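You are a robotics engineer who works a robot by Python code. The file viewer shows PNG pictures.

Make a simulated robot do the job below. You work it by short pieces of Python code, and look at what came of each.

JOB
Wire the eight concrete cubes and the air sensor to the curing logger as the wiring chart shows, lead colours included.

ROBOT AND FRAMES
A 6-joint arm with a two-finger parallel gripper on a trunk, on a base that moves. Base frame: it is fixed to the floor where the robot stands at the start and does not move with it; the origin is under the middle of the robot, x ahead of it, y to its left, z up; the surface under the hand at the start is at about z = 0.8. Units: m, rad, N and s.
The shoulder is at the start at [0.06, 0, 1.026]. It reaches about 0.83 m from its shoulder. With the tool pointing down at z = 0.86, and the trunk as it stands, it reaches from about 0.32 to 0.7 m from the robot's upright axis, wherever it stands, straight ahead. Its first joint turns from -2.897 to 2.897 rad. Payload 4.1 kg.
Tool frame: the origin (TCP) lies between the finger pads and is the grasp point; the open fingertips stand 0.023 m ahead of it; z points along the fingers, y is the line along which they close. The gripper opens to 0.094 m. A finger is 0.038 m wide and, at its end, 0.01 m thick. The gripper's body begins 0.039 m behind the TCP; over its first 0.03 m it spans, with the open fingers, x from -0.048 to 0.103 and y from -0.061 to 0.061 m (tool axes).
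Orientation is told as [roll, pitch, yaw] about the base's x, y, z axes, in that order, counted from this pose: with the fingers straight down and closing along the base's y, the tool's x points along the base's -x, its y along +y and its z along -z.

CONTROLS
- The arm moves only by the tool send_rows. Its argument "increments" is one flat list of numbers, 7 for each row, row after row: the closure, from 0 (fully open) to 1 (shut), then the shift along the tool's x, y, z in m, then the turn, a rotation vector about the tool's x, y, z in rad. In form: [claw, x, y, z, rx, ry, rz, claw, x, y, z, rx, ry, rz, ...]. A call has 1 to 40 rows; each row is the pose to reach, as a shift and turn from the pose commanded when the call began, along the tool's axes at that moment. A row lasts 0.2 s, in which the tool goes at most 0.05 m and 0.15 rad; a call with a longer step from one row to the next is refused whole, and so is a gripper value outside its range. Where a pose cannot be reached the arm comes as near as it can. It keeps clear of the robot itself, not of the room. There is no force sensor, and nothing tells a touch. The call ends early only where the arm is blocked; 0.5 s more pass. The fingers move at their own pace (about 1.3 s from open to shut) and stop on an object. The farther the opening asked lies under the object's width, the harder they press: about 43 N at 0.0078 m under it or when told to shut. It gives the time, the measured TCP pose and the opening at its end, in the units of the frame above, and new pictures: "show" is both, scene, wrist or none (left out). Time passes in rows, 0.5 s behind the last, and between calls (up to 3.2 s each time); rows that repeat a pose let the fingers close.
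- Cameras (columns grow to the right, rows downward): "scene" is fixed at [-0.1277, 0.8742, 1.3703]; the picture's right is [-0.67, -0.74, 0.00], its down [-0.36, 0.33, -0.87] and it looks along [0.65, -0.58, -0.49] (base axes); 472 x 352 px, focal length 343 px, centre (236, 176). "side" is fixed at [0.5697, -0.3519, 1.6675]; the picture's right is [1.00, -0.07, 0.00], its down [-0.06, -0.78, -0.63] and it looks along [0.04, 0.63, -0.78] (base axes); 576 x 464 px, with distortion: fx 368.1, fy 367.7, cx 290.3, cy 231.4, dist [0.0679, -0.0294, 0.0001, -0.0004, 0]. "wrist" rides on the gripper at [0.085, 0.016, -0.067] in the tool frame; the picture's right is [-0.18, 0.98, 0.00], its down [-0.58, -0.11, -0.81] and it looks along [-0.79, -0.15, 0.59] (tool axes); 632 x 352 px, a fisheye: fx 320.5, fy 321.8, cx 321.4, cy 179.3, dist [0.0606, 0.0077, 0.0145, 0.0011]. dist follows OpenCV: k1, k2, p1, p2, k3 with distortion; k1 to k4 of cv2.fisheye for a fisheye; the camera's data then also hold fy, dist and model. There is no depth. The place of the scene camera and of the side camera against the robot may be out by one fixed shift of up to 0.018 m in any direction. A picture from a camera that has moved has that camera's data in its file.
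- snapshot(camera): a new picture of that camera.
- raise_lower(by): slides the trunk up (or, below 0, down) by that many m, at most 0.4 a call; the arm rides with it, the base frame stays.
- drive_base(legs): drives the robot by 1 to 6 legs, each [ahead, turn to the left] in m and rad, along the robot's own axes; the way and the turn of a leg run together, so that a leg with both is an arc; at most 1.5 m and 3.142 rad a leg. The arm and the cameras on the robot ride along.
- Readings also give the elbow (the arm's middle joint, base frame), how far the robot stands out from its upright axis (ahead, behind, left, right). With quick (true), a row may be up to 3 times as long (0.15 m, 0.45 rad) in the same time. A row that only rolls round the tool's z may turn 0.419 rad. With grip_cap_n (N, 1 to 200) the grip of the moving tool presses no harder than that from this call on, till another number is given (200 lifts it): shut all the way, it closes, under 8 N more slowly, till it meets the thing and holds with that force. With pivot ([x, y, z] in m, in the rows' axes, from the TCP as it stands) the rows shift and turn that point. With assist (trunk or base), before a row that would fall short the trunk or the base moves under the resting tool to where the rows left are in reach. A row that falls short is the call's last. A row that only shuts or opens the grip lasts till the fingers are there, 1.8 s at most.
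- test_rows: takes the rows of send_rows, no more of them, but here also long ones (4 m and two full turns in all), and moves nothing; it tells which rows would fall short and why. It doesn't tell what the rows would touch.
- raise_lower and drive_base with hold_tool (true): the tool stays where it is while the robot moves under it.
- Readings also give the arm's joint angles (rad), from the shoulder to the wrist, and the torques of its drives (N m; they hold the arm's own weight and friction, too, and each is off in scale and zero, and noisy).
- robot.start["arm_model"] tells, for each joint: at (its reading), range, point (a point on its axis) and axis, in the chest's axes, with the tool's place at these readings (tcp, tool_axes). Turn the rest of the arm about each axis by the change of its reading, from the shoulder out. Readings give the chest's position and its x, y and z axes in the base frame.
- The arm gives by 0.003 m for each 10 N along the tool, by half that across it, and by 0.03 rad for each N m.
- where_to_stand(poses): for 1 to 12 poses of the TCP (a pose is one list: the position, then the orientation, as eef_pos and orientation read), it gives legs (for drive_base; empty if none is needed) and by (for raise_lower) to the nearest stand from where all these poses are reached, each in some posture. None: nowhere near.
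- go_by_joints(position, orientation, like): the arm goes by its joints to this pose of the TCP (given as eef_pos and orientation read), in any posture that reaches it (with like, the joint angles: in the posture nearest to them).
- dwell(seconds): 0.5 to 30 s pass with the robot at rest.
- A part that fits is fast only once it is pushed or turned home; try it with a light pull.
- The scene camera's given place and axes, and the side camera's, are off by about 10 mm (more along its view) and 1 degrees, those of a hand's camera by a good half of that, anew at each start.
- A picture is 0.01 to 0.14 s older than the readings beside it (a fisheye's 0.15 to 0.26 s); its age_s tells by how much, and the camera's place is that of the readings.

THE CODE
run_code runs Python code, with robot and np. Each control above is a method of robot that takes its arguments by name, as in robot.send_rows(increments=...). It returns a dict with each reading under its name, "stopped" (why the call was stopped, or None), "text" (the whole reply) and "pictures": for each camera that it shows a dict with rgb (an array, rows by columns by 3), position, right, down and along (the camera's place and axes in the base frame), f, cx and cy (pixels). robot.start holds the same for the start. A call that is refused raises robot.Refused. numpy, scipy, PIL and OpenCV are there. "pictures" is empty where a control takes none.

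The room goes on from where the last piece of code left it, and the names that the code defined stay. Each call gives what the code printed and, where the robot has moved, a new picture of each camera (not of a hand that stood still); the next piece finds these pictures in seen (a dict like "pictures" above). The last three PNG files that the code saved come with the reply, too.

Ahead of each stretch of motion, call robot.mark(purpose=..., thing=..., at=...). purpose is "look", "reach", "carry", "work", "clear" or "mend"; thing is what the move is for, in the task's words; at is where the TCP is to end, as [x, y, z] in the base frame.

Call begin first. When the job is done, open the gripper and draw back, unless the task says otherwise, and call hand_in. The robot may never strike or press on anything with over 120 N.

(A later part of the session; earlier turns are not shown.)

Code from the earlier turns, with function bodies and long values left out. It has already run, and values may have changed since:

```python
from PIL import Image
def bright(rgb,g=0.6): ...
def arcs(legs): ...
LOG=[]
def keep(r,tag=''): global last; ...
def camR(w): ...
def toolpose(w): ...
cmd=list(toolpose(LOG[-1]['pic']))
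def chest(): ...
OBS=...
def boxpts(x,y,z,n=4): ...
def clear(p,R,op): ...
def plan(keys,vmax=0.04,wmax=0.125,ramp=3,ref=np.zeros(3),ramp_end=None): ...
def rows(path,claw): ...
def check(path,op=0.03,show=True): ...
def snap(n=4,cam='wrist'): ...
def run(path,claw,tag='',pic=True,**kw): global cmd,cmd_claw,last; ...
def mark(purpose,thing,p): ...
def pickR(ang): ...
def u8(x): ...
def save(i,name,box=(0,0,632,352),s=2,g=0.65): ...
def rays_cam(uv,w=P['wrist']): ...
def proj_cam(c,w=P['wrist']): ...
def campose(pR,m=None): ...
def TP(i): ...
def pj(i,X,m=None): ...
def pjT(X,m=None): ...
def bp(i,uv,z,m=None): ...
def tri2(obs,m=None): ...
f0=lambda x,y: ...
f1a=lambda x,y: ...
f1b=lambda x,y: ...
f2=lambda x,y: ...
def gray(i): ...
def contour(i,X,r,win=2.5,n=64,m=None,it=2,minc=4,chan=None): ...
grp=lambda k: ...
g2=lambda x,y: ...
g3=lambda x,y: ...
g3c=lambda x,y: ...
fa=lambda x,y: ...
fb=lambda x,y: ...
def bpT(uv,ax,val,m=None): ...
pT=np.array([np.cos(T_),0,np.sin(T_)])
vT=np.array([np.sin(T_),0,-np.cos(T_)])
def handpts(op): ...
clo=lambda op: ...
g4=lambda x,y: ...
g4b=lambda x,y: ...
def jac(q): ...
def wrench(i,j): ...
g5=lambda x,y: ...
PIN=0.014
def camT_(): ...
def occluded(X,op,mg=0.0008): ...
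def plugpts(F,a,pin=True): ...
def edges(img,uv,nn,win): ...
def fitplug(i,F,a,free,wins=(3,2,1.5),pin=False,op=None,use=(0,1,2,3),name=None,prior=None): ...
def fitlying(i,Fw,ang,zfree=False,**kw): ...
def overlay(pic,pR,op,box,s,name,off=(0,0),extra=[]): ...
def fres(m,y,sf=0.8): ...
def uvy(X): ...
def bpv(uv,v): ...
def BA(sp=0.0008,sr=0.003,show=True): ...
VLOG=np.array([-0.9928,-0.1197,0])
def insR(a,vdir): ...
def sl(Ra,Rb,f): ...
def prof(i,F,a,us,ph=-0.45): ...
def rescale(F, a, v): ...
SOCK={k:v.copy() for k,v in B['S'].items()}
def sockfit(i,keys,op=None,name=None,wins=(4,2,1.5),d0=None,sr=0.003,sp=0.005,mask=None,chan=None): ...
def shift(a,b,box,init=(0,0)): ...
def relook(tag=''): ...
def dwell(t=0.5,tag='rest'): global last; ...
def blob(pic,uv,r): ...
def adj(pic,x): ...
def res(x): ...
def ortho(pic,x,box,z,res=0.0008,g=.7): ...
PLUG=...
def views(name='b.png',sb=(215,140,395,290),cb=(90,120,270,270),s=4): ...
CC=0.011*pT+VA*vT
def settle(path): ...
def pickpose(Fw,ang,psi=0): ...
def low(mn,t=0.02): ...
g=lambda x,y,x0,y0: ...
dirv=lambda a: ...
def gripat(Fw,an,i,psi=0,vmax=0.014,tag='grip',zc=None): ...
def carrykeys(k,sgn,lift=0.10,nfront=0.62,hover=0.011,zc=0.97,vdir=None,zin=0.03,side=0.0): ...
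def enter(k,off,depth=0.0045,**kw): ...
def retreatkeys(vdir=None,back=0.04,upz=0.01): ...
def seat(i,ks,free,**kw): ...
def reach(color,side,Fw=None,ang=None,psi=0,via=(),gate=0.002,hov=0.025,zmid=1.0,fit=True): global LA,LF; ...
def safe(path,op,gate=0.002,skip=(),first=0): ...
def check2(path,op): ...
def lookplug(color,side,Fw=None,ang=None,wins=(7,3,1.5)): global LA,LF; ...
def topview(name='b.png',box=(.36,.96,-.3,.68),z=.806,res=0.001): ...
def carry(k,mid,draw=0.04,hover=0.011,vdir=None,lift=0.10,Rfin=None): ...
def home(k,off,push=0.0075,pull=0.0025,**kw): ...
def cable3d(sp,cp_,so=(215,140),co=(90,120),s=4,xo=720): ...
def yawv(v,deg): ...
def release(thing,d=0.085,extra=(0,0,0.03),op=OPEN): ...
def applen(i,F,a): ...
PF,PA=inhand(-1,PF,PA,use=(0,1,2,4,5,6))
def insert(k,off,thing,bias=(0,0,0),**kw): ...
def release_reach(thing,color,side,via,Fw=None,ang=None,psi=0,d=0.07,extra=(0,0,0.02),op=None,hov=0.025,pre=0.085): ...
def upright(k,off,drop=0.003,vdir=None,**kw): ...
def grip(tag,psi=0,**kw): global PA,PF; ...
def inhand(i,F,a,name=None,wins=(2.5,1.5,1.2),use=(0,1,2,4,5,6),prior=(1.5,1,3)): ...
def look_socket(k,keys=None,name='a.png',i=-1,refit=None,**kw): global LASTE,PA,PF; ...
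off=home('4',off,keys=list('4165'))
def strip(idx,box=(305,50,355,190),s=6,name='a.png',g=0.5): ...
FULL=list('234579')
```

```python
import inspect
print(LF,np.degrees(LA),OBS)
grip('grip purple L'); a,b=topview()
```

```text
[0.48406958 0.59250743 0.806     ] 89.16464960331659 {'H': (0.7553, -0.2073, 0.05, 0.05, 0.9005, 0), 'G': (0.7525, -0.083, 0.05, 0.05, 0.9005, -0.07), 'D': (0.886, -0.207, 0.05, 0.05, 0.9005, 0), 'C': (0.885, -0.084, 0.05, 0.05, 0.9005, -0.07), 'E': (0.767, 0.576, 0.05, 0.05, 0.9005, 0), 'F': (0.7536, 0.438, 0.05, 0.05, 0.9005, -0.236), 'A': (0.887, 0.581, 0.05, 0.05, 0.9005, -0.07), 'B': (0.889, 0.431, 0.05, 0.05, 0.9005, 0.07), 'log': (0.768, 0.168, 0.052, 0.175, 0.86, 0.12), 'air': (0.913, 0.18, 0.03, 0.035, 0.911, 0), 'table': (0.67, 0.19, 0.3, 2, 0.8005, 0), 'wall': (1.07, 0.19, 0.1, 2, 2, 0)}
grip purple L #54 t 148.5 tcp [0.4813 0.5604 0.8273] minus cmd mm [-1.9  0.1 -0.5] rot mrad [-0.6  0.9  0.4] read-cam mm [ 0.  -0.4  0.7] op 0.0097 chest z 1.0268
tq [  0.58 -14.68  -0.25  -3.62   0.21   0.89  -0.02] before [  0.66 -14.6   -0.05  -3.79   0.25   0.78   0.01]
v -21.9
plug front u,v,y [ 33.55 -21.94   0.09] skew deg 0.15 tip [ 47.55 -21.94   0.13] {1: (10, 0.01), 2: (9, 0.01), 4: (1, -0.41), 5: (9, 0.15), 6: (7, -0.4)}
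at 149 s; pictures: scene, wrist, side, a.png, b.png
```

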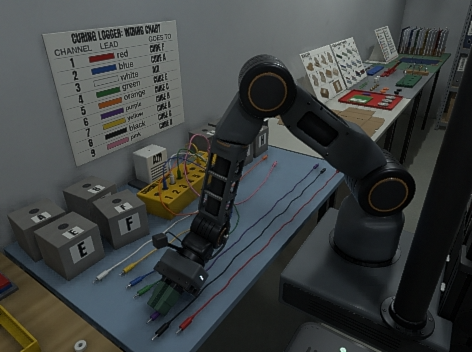

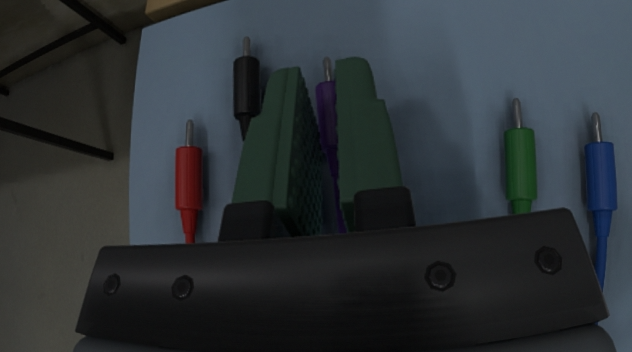

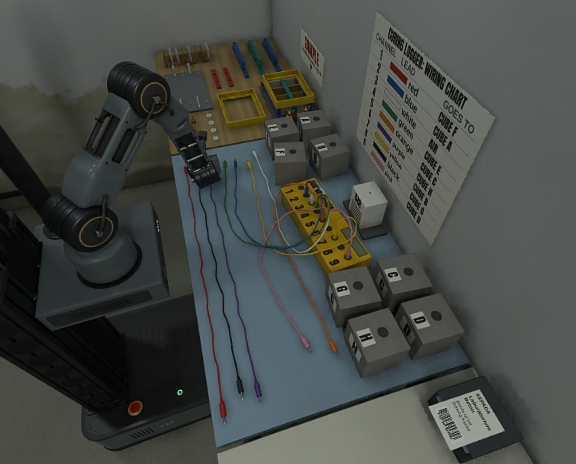

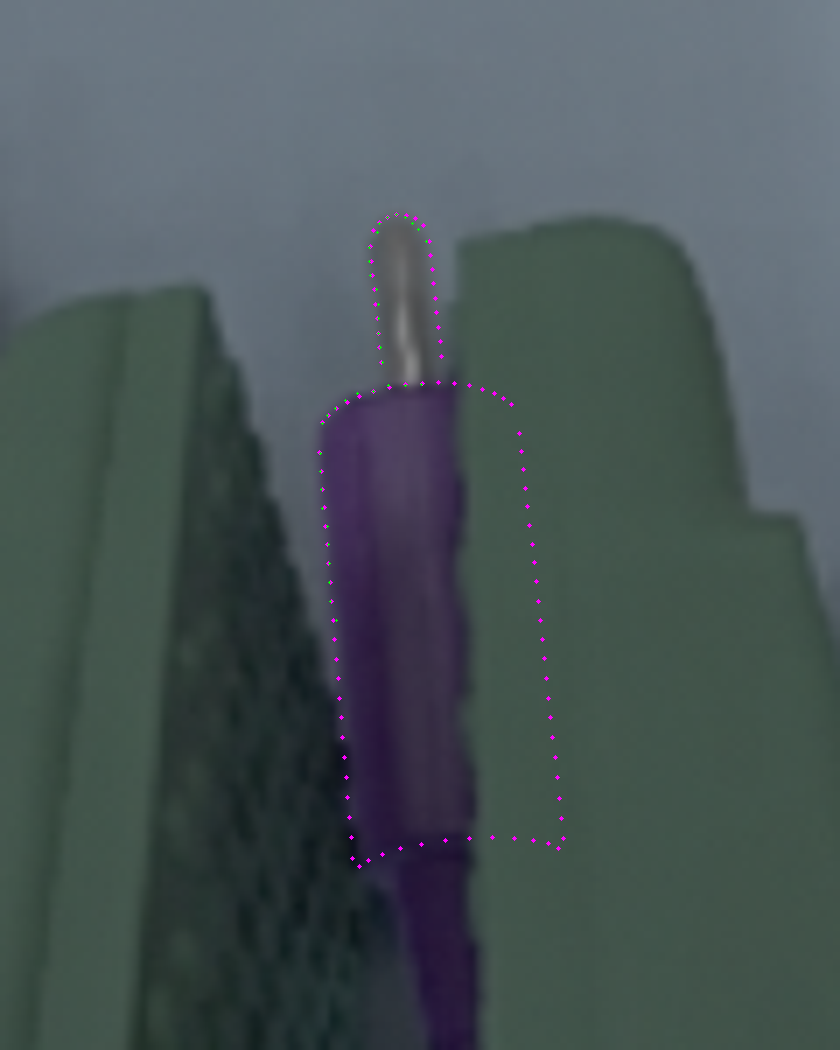

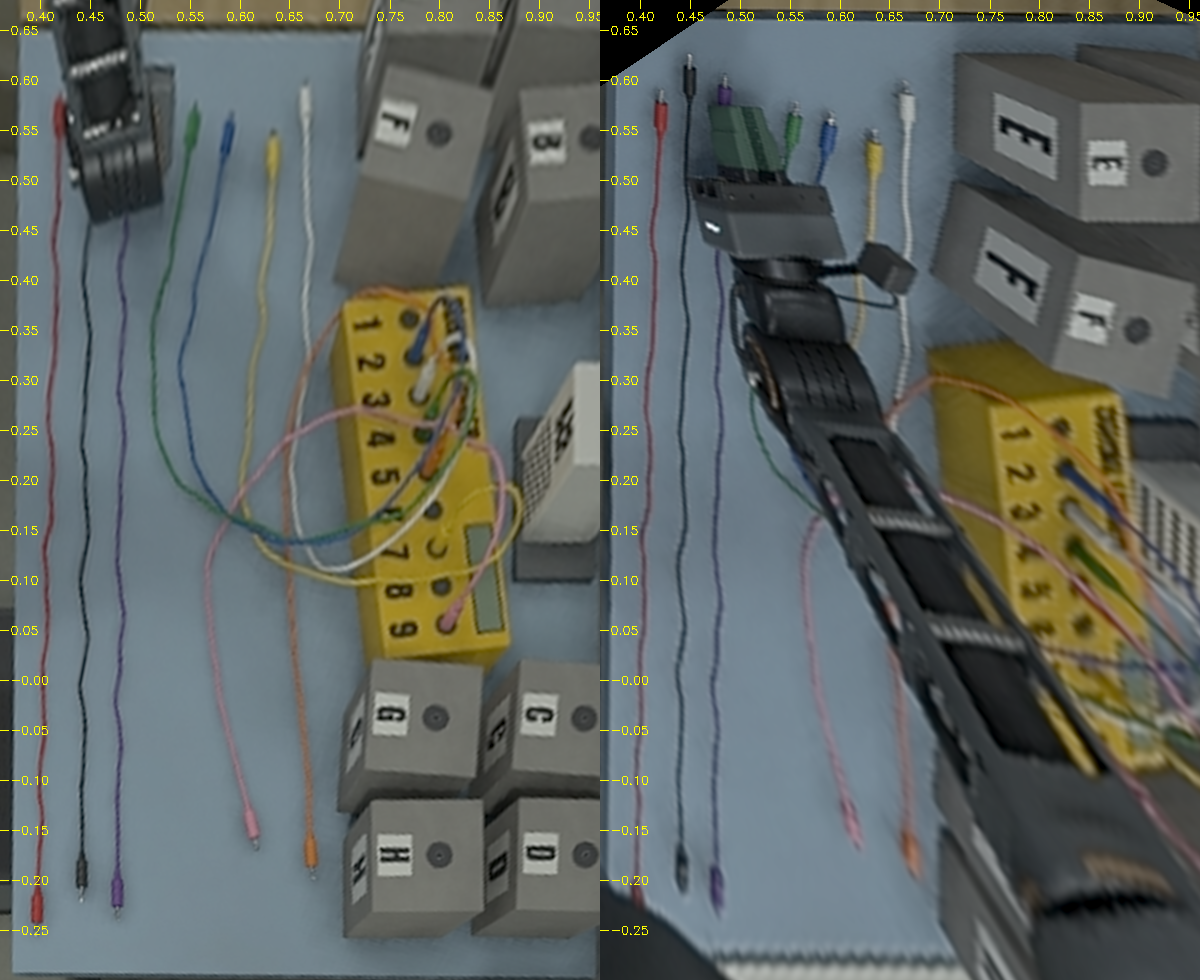

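```python
a,b=views(sb=(240,160,400,290),cb=(110,120,240,250),s=5)
print(VLOG, pT, vT, CC, PIN)
print([ (i,l['tag']) for i,l in enumerate(LOG)][30:])
```

```text
[-0.9928 -0.1197  0.    ] [0.4539905  0.         0.89100652] [ 0.89100652  0.         -0.4539905 ] [-0.01603386  0.          0.02051525] 0.014
[(30, 'home+pull 7'), (31, 'lift ch7'), (32, 'swing'), (33, 'hover ch7'), (34, 'enter 7'), (35, 'home+pull 7'), (36, 'released'), (37, 'hover pink L'), (38, 'grip pink L'), (39, 'hover ch9'), (40, 'enter 9'), (41, 'home+pull 9'), (42, 'hover blue R'), (43, 'grip blue R'), (44, 'hover ch2'), (45, 'upright 2'), (46, 'enter 2'), (47, 'home+pull 2'), (48, 'hover green R'), (49, 'grip green R'), (50, 'hover ch4'), (51, 'enter 4'), (52, 'home+pull 4'), (53, 'hover purple L'), (54, 'grip purple L')]
at 149 s; pictures: b.png
```

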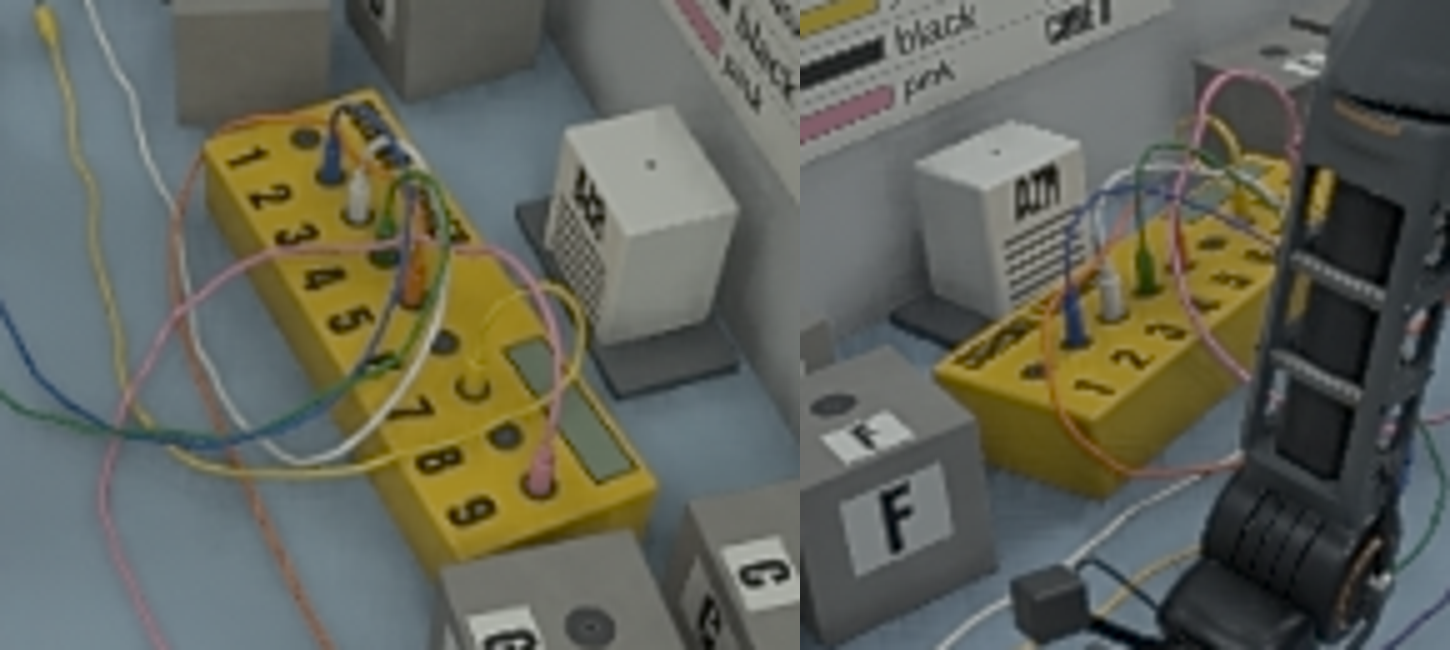

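```python
for k in FULL: OBS['p'+k]=(SOCK[k][0],SOCK[k][1],.0057,.0057,.8585+.035,0)
path,ph=carry('6',[((.555,.43,.93),.55),((.59,.22,.925),.9),((.65,.165,.90),1),((.705,.155,.885),1),((.748,.137,.878),1)])
safe(path,0.011,first=1)
mark('carry','purple lead, plug to channel 6',ph-[0,0,.025]); run(path,1.0,'hover ch6'); off=look_socket('6',keys=['6','8'],wins=(6,3,1.5)); a,b=views()
```

```text
[[0.484, 0.616, 0.814], [0.482, 0.636, 0.886], [0.494, 0.6, 0.916], [0.534, 0.501, 0.929], [0.56, 0.399, 0.929], [0.574, 0.295, 0.926], [0.604, 0.198, 0.92], [0.693, 0.157, 0.888], [0.757, 0.135, 0.876], [0.773, 0.131, 0.87]]
27 {'fing-p5': 0.0171, 'fing-p7': 0.0163}
hover ch6 #55 t 154.3 tcp [0.75   0.1278 0.9187] minus cmd mm [-0.8 -0.7  1.6] rot mrad [ 0.1  0.7 -1. ] read-cam mm [-0.8 -2.1 -0. ] op 0.0093 chest z 1.0268
plug front u,v,y [ 33.52 -21.94   0.33] skew deg 0.03 tip [ 47.52 -21.94   0.34] {1: (12, 0.02), 2: (9, 0.24), 5: (8, 0.04), 6: (7, -0.23)}
 sockfit #55 d [ 1.  -0.5 -1.7 -0.6 -1.6 -0.2] {'6': (72, 0.13), '8': (42, 0.08)}
socket-tip [ -0.25   0.91 -10.97] socket-front z -24.97 pose-cmd [ 0.25 -1.2  -0.07] axis [ 0.001  0.    -1.   ] tq [  0.94 -16.44  -0.02  -7.58   0.2   -0.81  -0.04]
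at 155 s; pictures: scene, wrist, side, a.png, b.png
```

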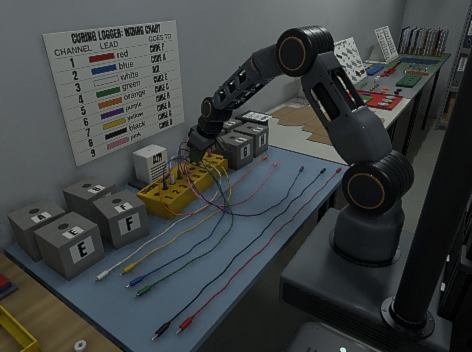

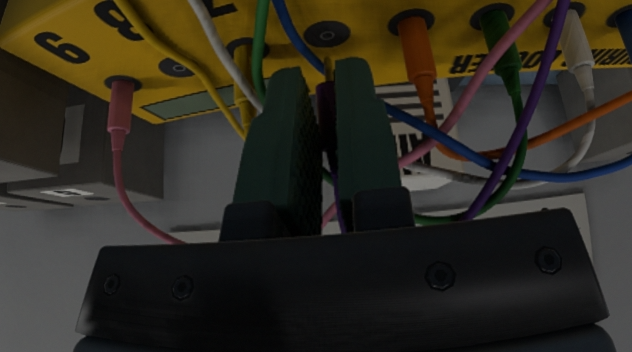

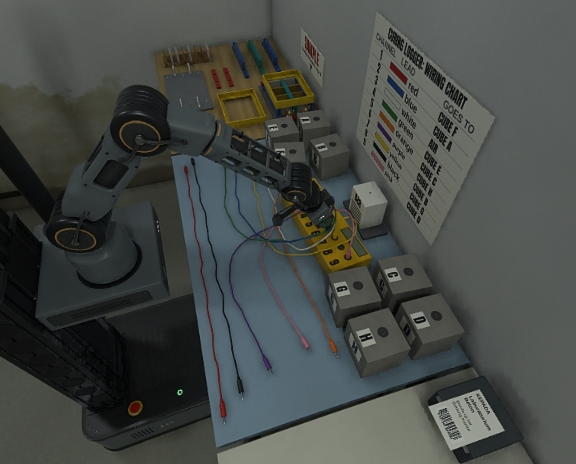

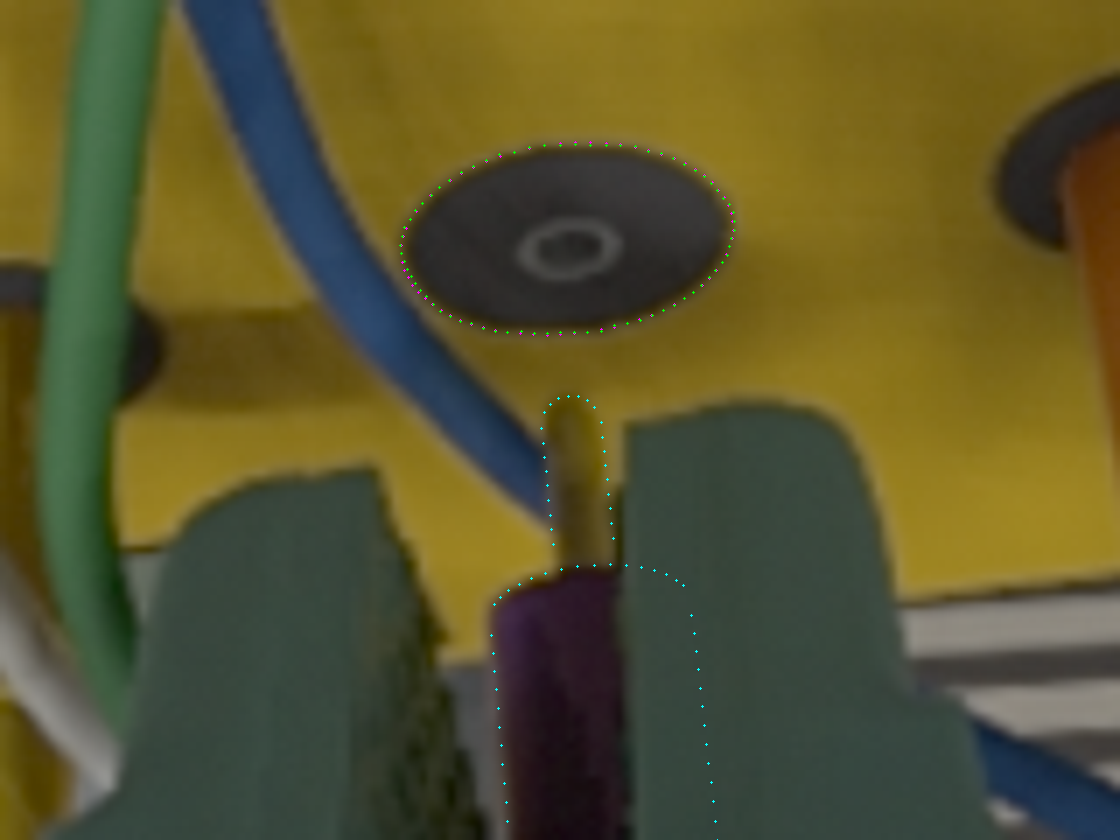

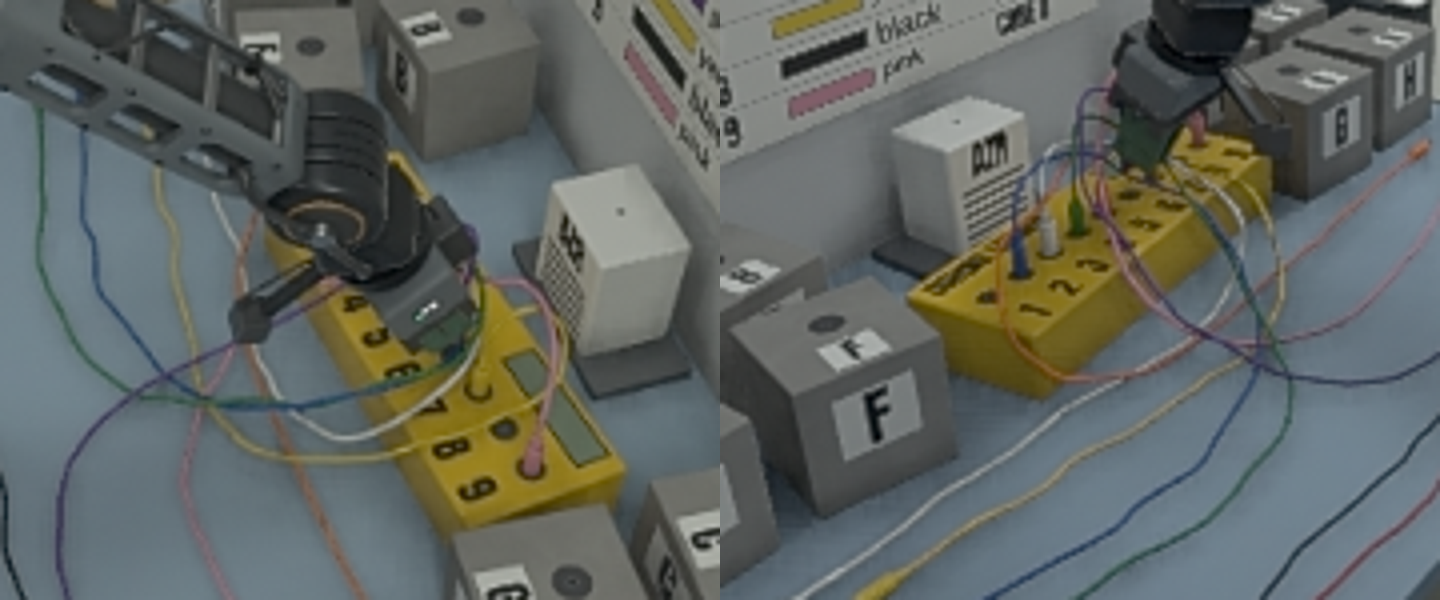

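```python
a=snap(10,'side'); b=snap(10,'scene')
ims=[np.array(Image.fromarray(bright(p['rgb'],.7)).crop(bx).resize((700,700),Image.BICUBIC)) for p,bx in((a,(305,205,355,255)),(b,(175,140,225,190)))]
Image.fromarray(np.hstack(ims)).save('b.png')
save(55,'a.png',(200,0,560,230),4)
```

```text
at 155 s; pictures: b.png, a.png
```

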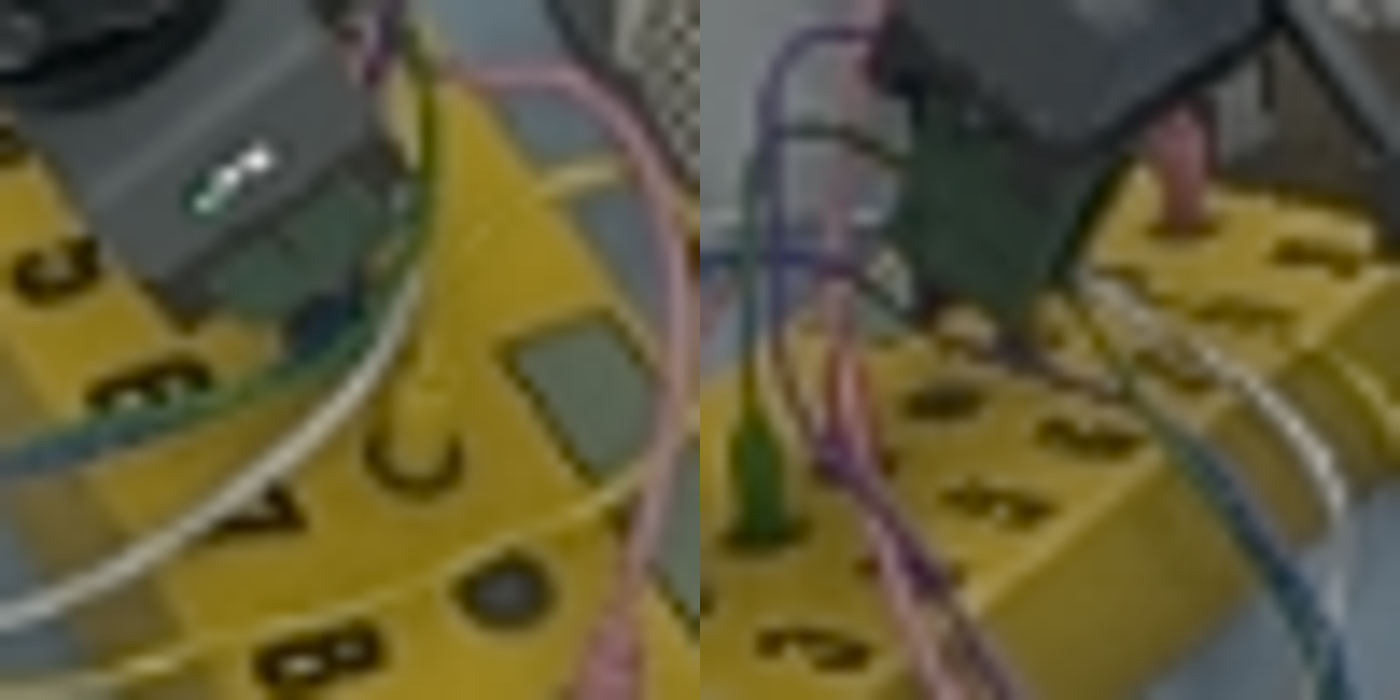

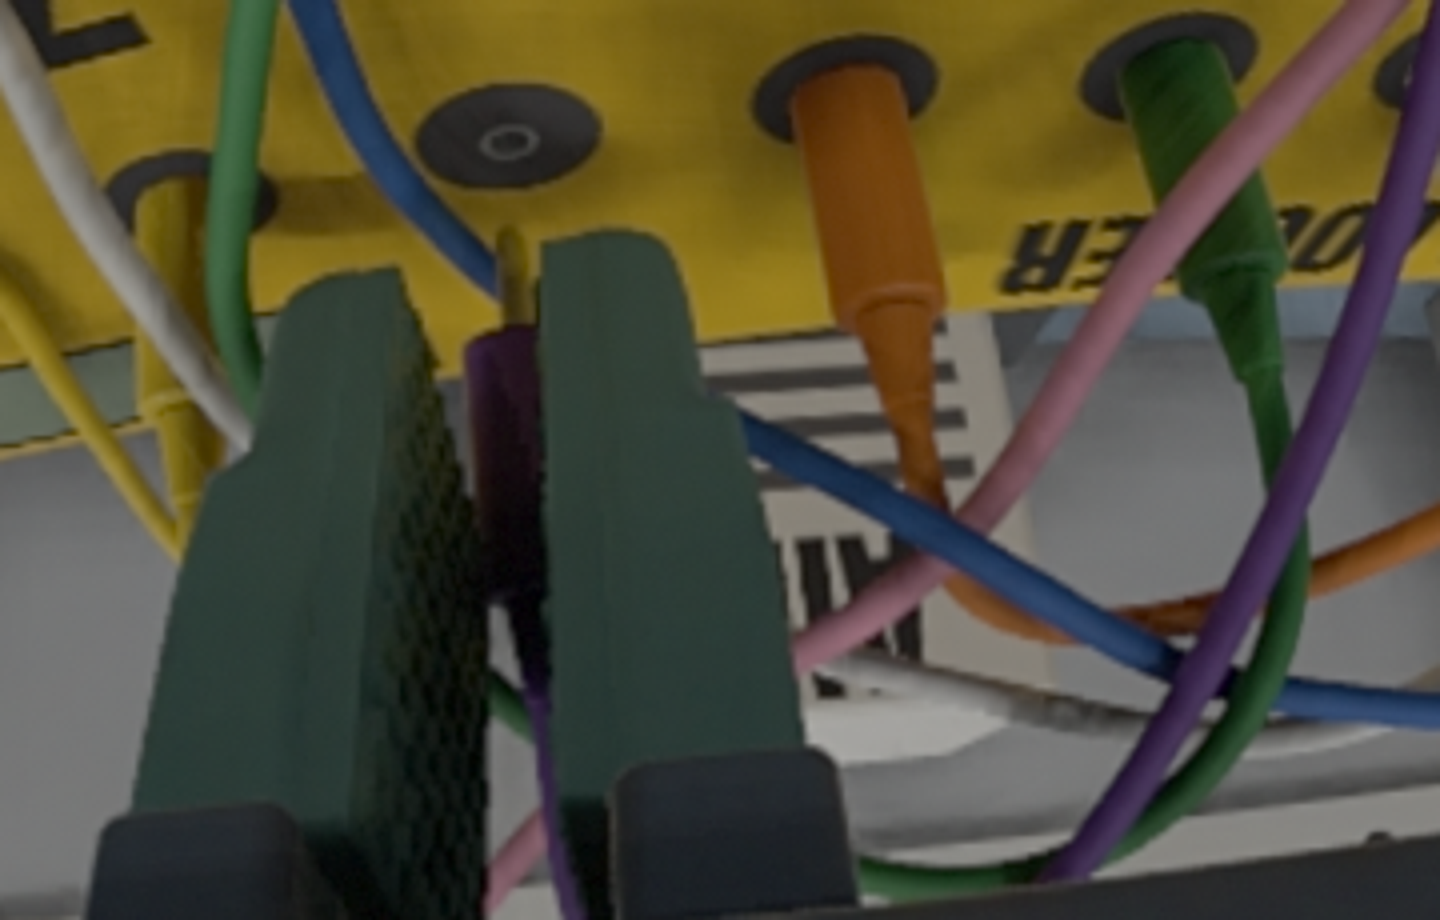

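```python
p0,R0_=cmd[0].copy(),cmd[1].copy()
path=settle(plan([(p0+[-0.018,0.004,0.002],R0_),(p0+[-0.032,0.004,-0.002],R0_)],vmax=0.012,ramp=1,ramp_end=1))
safe(path,0.011); mark('mend','purple lead, plug to channel 6',path[-1][0]); run(path,1.0,'back ch6'); save(-1,'a.png',(200,0,560,230),4); a,b=views()
```

```text
5 rows; ik err 0.0000 max dq [0.   0.03 0.05 0.02 0.02 0.03] q5 min 0.37 q end [ 0.19  0.52  1.81  0.36  0.37 -0.59] {'fing-p5': 0.0175, 'fing-p7': 0.0209}
back ch6 #56 t 156.4 tcp [0.7179 0.1331 0.9143] minus cmd mm [-0.8  0.6 -0.7] rot mrad [ 1.7  1.4 -3. ] read-cam mm [ 0.8 -2.4  0.7] op 0.0093 chest z 1.0268
at 157 s; pictures: scene, wrist, side, a.png, b.png
```

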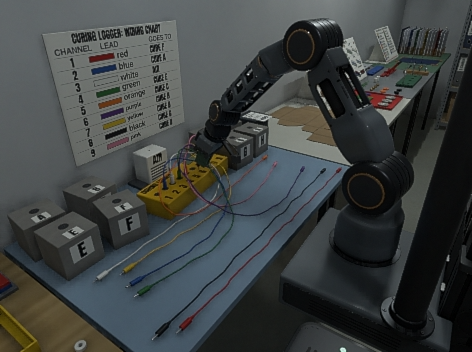

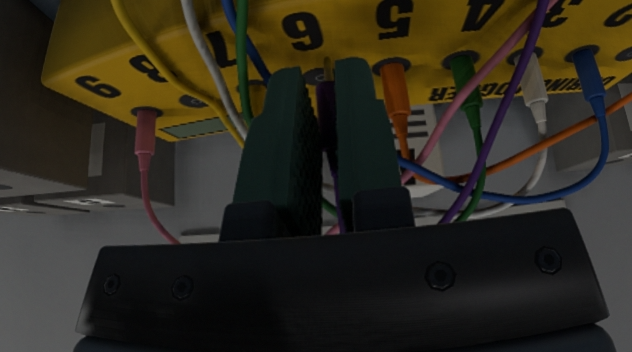

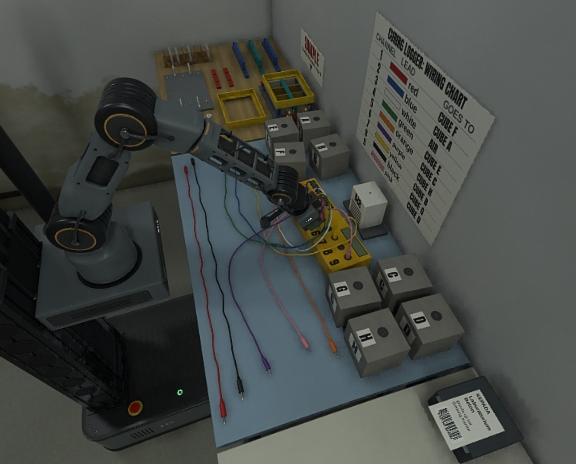

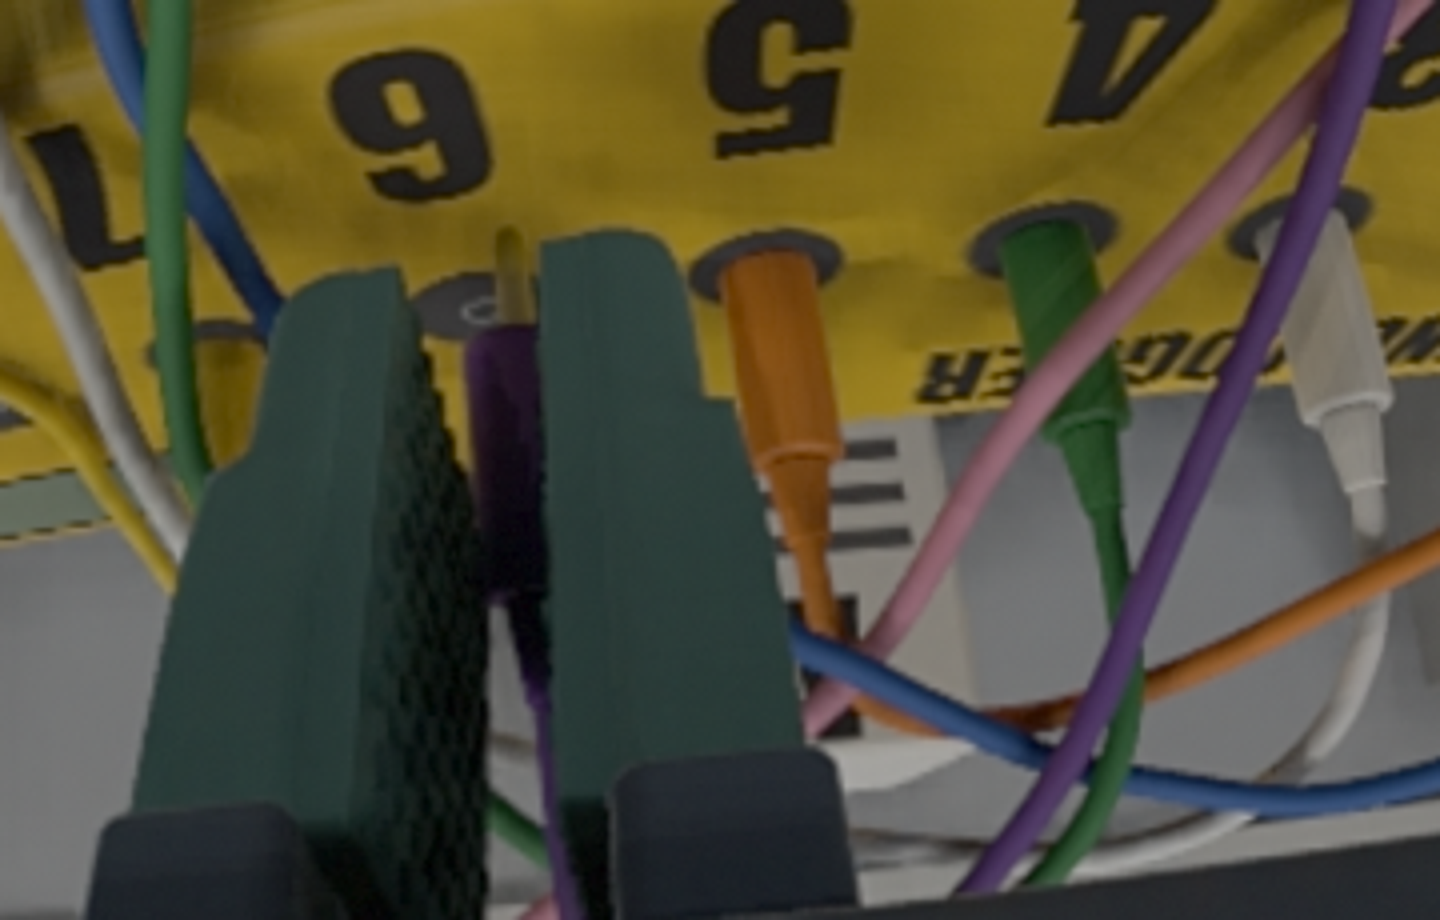

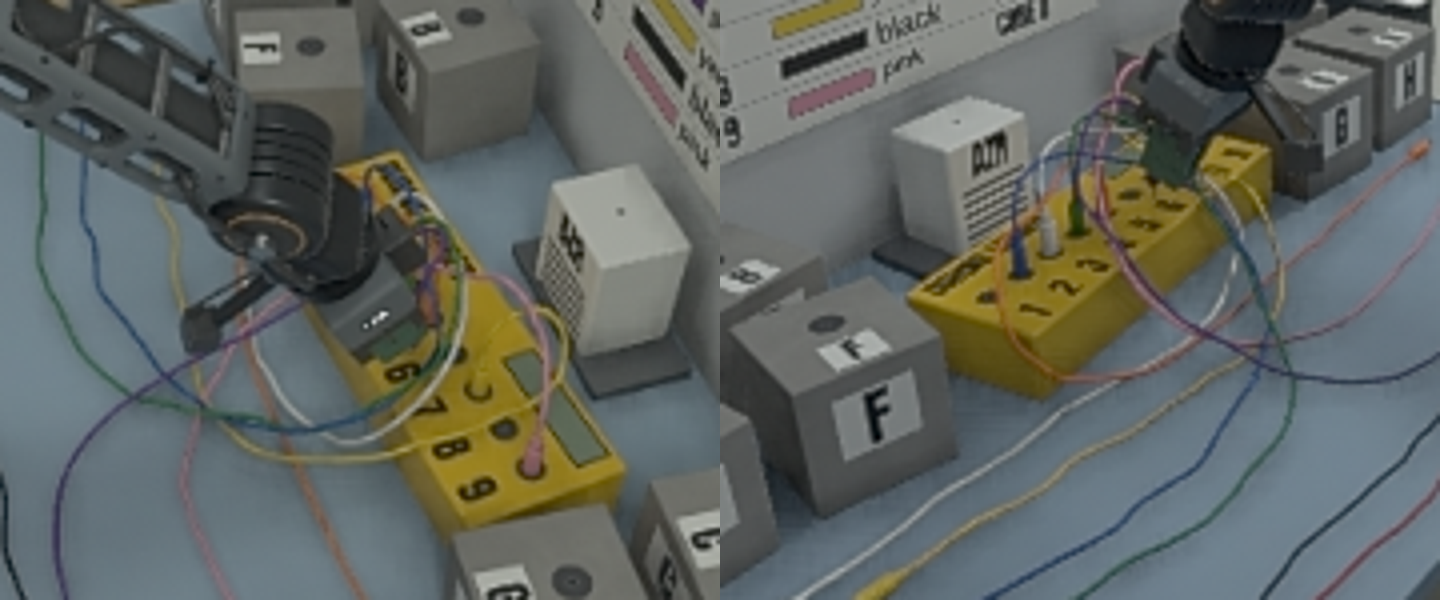

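```python
pE=p0+np.array([-0.00025,0.0009,-0.007])
path=settle(plan([(pE+[-0.024,0.003,0.0003],R0_),(pE,R0_)],vmax=0.011,ramp=1,ramp_end=2))
safe(path,0.011); mark('carry','purple lead, plug to channel 6',pE-[0,0,.018]); run(path,1.0,'hover ch6'); off=look_socket('6',keys=['6','8'],wins=(4,2,1.5)); save(-1,'b.png',(200,0,560,230),4)
```

```text
6 rows; ik err 0.0000 max dq [0.   0.03 0.04 0.01 0.02 0.02] q5 min 0.37 q end [ 0.18  0.61  1.68  0.31  0.42 -0.54] {'fing-log': 0.0209, 'fing-p5': 0.0129, 'fing-p7': 0.0169}
hover ch6 #57 t 158.1 tcp [0.7503 0.128  0.9104] minus cmd mm [-0.2 -1.4  0.3] rot mrad [ 0.6  1.7 -1.9] read-cam mm [-0.7  0.3  1.3] op 0.0093 chest z 1.0268
plug front u,v,y [ 33.47 -21.94   0.15] skew deg 1.32 tip [ 47.47 -21.94   0.47] {1: (10, -0.02), 2: (9, -0.0), 5: (9, -0.03), 6: (5, -0.02)}
 sockfit #57 d [ 1.6  1.1 -0.9 -1.4 -0.3  0.4] {'6': (57, 0.11), '8': (42, 0.1)}
socket-tip [-1.11 -1.07 -3.45] socket-front z -17.45 pose-cmd [ 1.47 -0.23 -0.6 ] axis [-0.004  0.022 -1.   ] tq [  0.23 -16.49  -0.19  -7.42   0.15  -0.72  -0.03]
at 159 s; pictures: scene, wrist, side, a.png, b.png
```

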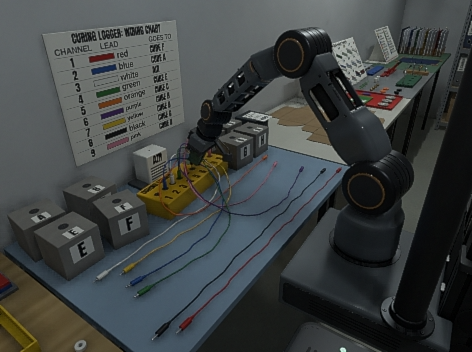

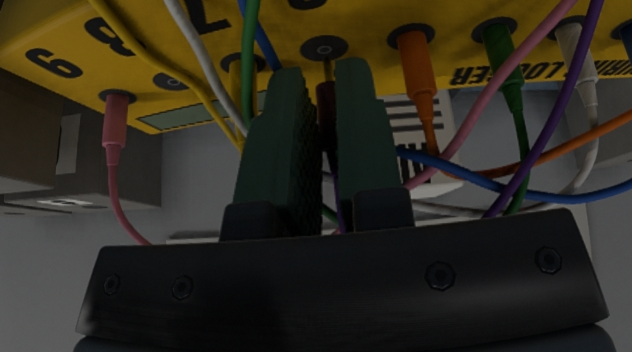

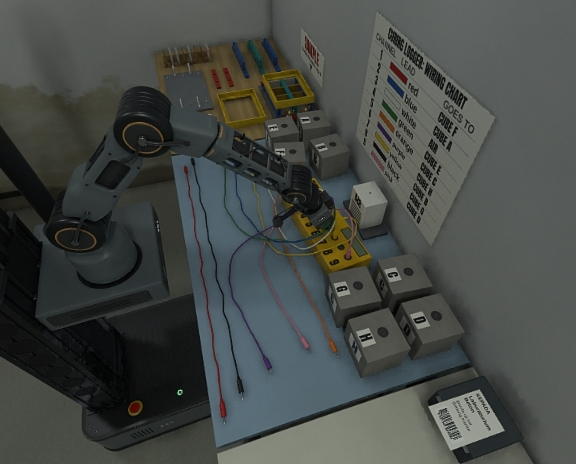

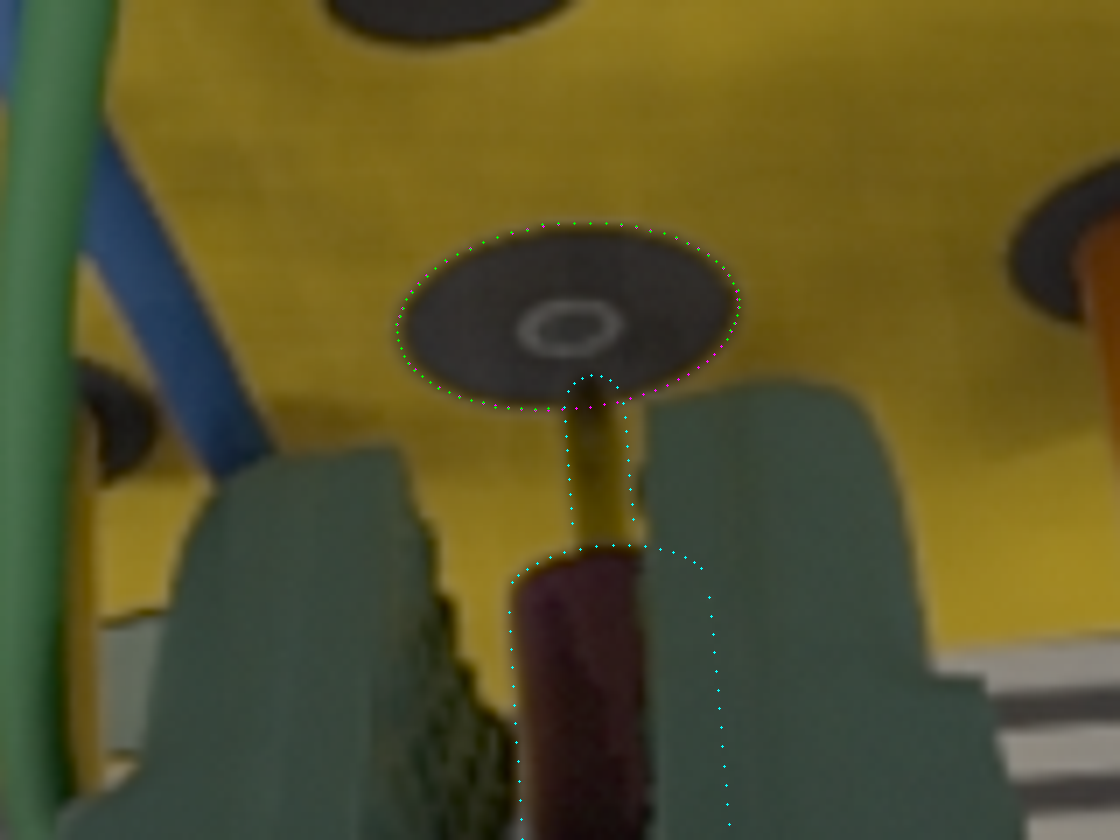

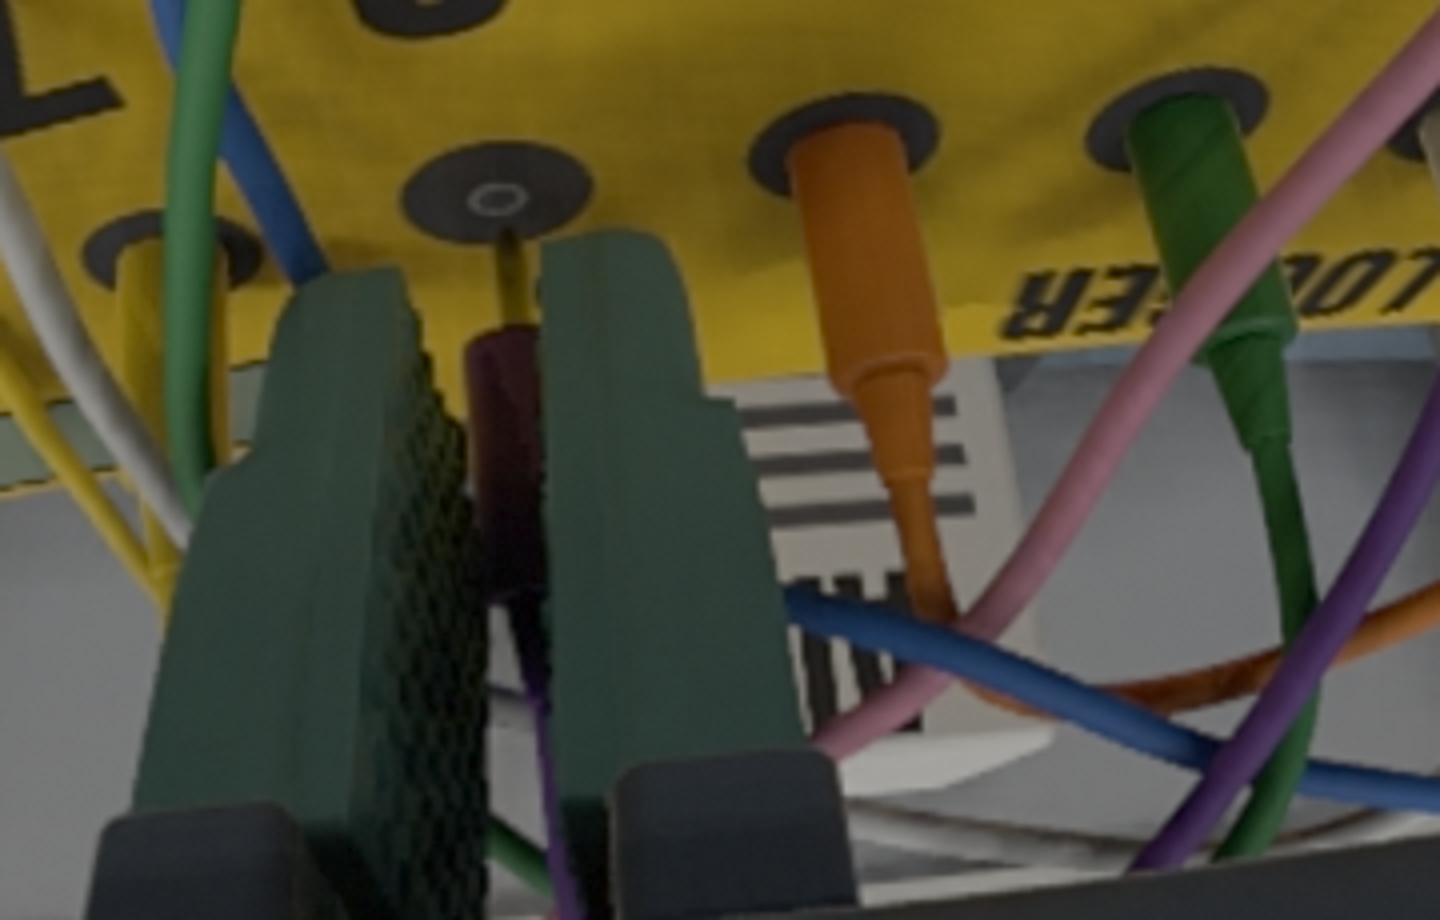

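```python
PA=pT.copy(); PF[1]=0.0003
off=look_socket('6',keys=['6','8'],wins=(3,2,1.5),refit=False)
off=insert('6',off,'purple plug into channel 6',keys=['6','8']); save(-1,'b.png',(200,0,560,230),4)
```

```text
plug front u,v,y [ 33.47 -21.94   0.15] skew deg 1.32 tip [ 47.47 -21.94   0.47] {1: (10, -0.02), 2: (9, -0.0), 5: (9, -0.03), 6: (5, -0.02)}
 sockfit #57 d [ 1.6  1.1 -0.9 -1.4 -0.3  0.4] {'6': (57, 0.11), '8': (42, 0.1)}
socket-tip [-1.13 -0.89 -3.45] socket-front z -17.45 pose-cmd [ 1.47 -0.23 -0.6 ] axis [-0.001 -0.001 -1.   ] tq [  0.23 -16.49  -0.19  -7.42   0.15  -0.72  -0.03]
enter 6 #58 t 160.0 tcp [0.7496 0.1291 0.9009] minus cmd mm [0.3 0.6 0. ] rot mrad [3.7 0.2 0.9] read-cam mm [-1.2 -0.7  1.9] op 0.0093 chest z 1.0269
plug front u,v,y [ 33.52 -21.94   0.19] skew deg 0.48 tip [ 47.52 -21.94   0.31] {1: (11, -0.02), 2: (9, 0.01), 5: (7, -0.03)}
 sockfit #58 d [ 0.6 -0.9  0.8 -0.6  0.5  0.4] {'6': (22, 0.12), '8': (42, 0.14)}
socket-tip [ 0.6  -0.21  4.29] socket-front z -9.71 pose-cmd [ 0.85 -0.27  0.87] axis [-0.001  0.003 -1.   ] tq [  1.49 -14.9   -0.21  -6.96  -0.14  -0.65   0.05]
home+pull 6 #59 t 161.9 tcp [0.7491 0.13   0.8924] minus cmd mm [-0.6  1.6 -2.1] rot mrad [ 1.9 -0.9 -0.1] read-cam mm [-0.9 -2.2  1.2] op 0.0098 chest z 1.0266
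plug front u,v,y [ 33.32 -21.94   0.71] skew deg 3.78 tip [ 47.29 -21.94   1.63] {1: (11, -0.05), 2: (1, -0.12), 6: (2, 0.04)}
 sockfit #59 d [ 2.1 -2.1 -0.4  0.3 -1.2  0.5] {'6': (10, 0.08), '8': (41, 0.14)}
socket-tip [-0.51  0.2  13.94] socket-front z -0.06 pose-cmd [ 1.53 -0.52 -2.5 ] axis [ 0.002  0.002 -1.   ] tq [  1.08 -16.82  -0.07  -7.59   0.01  -0.51  -0.04]
at 162 s; pictures: scene, wrist, side, a.png, b.png
```

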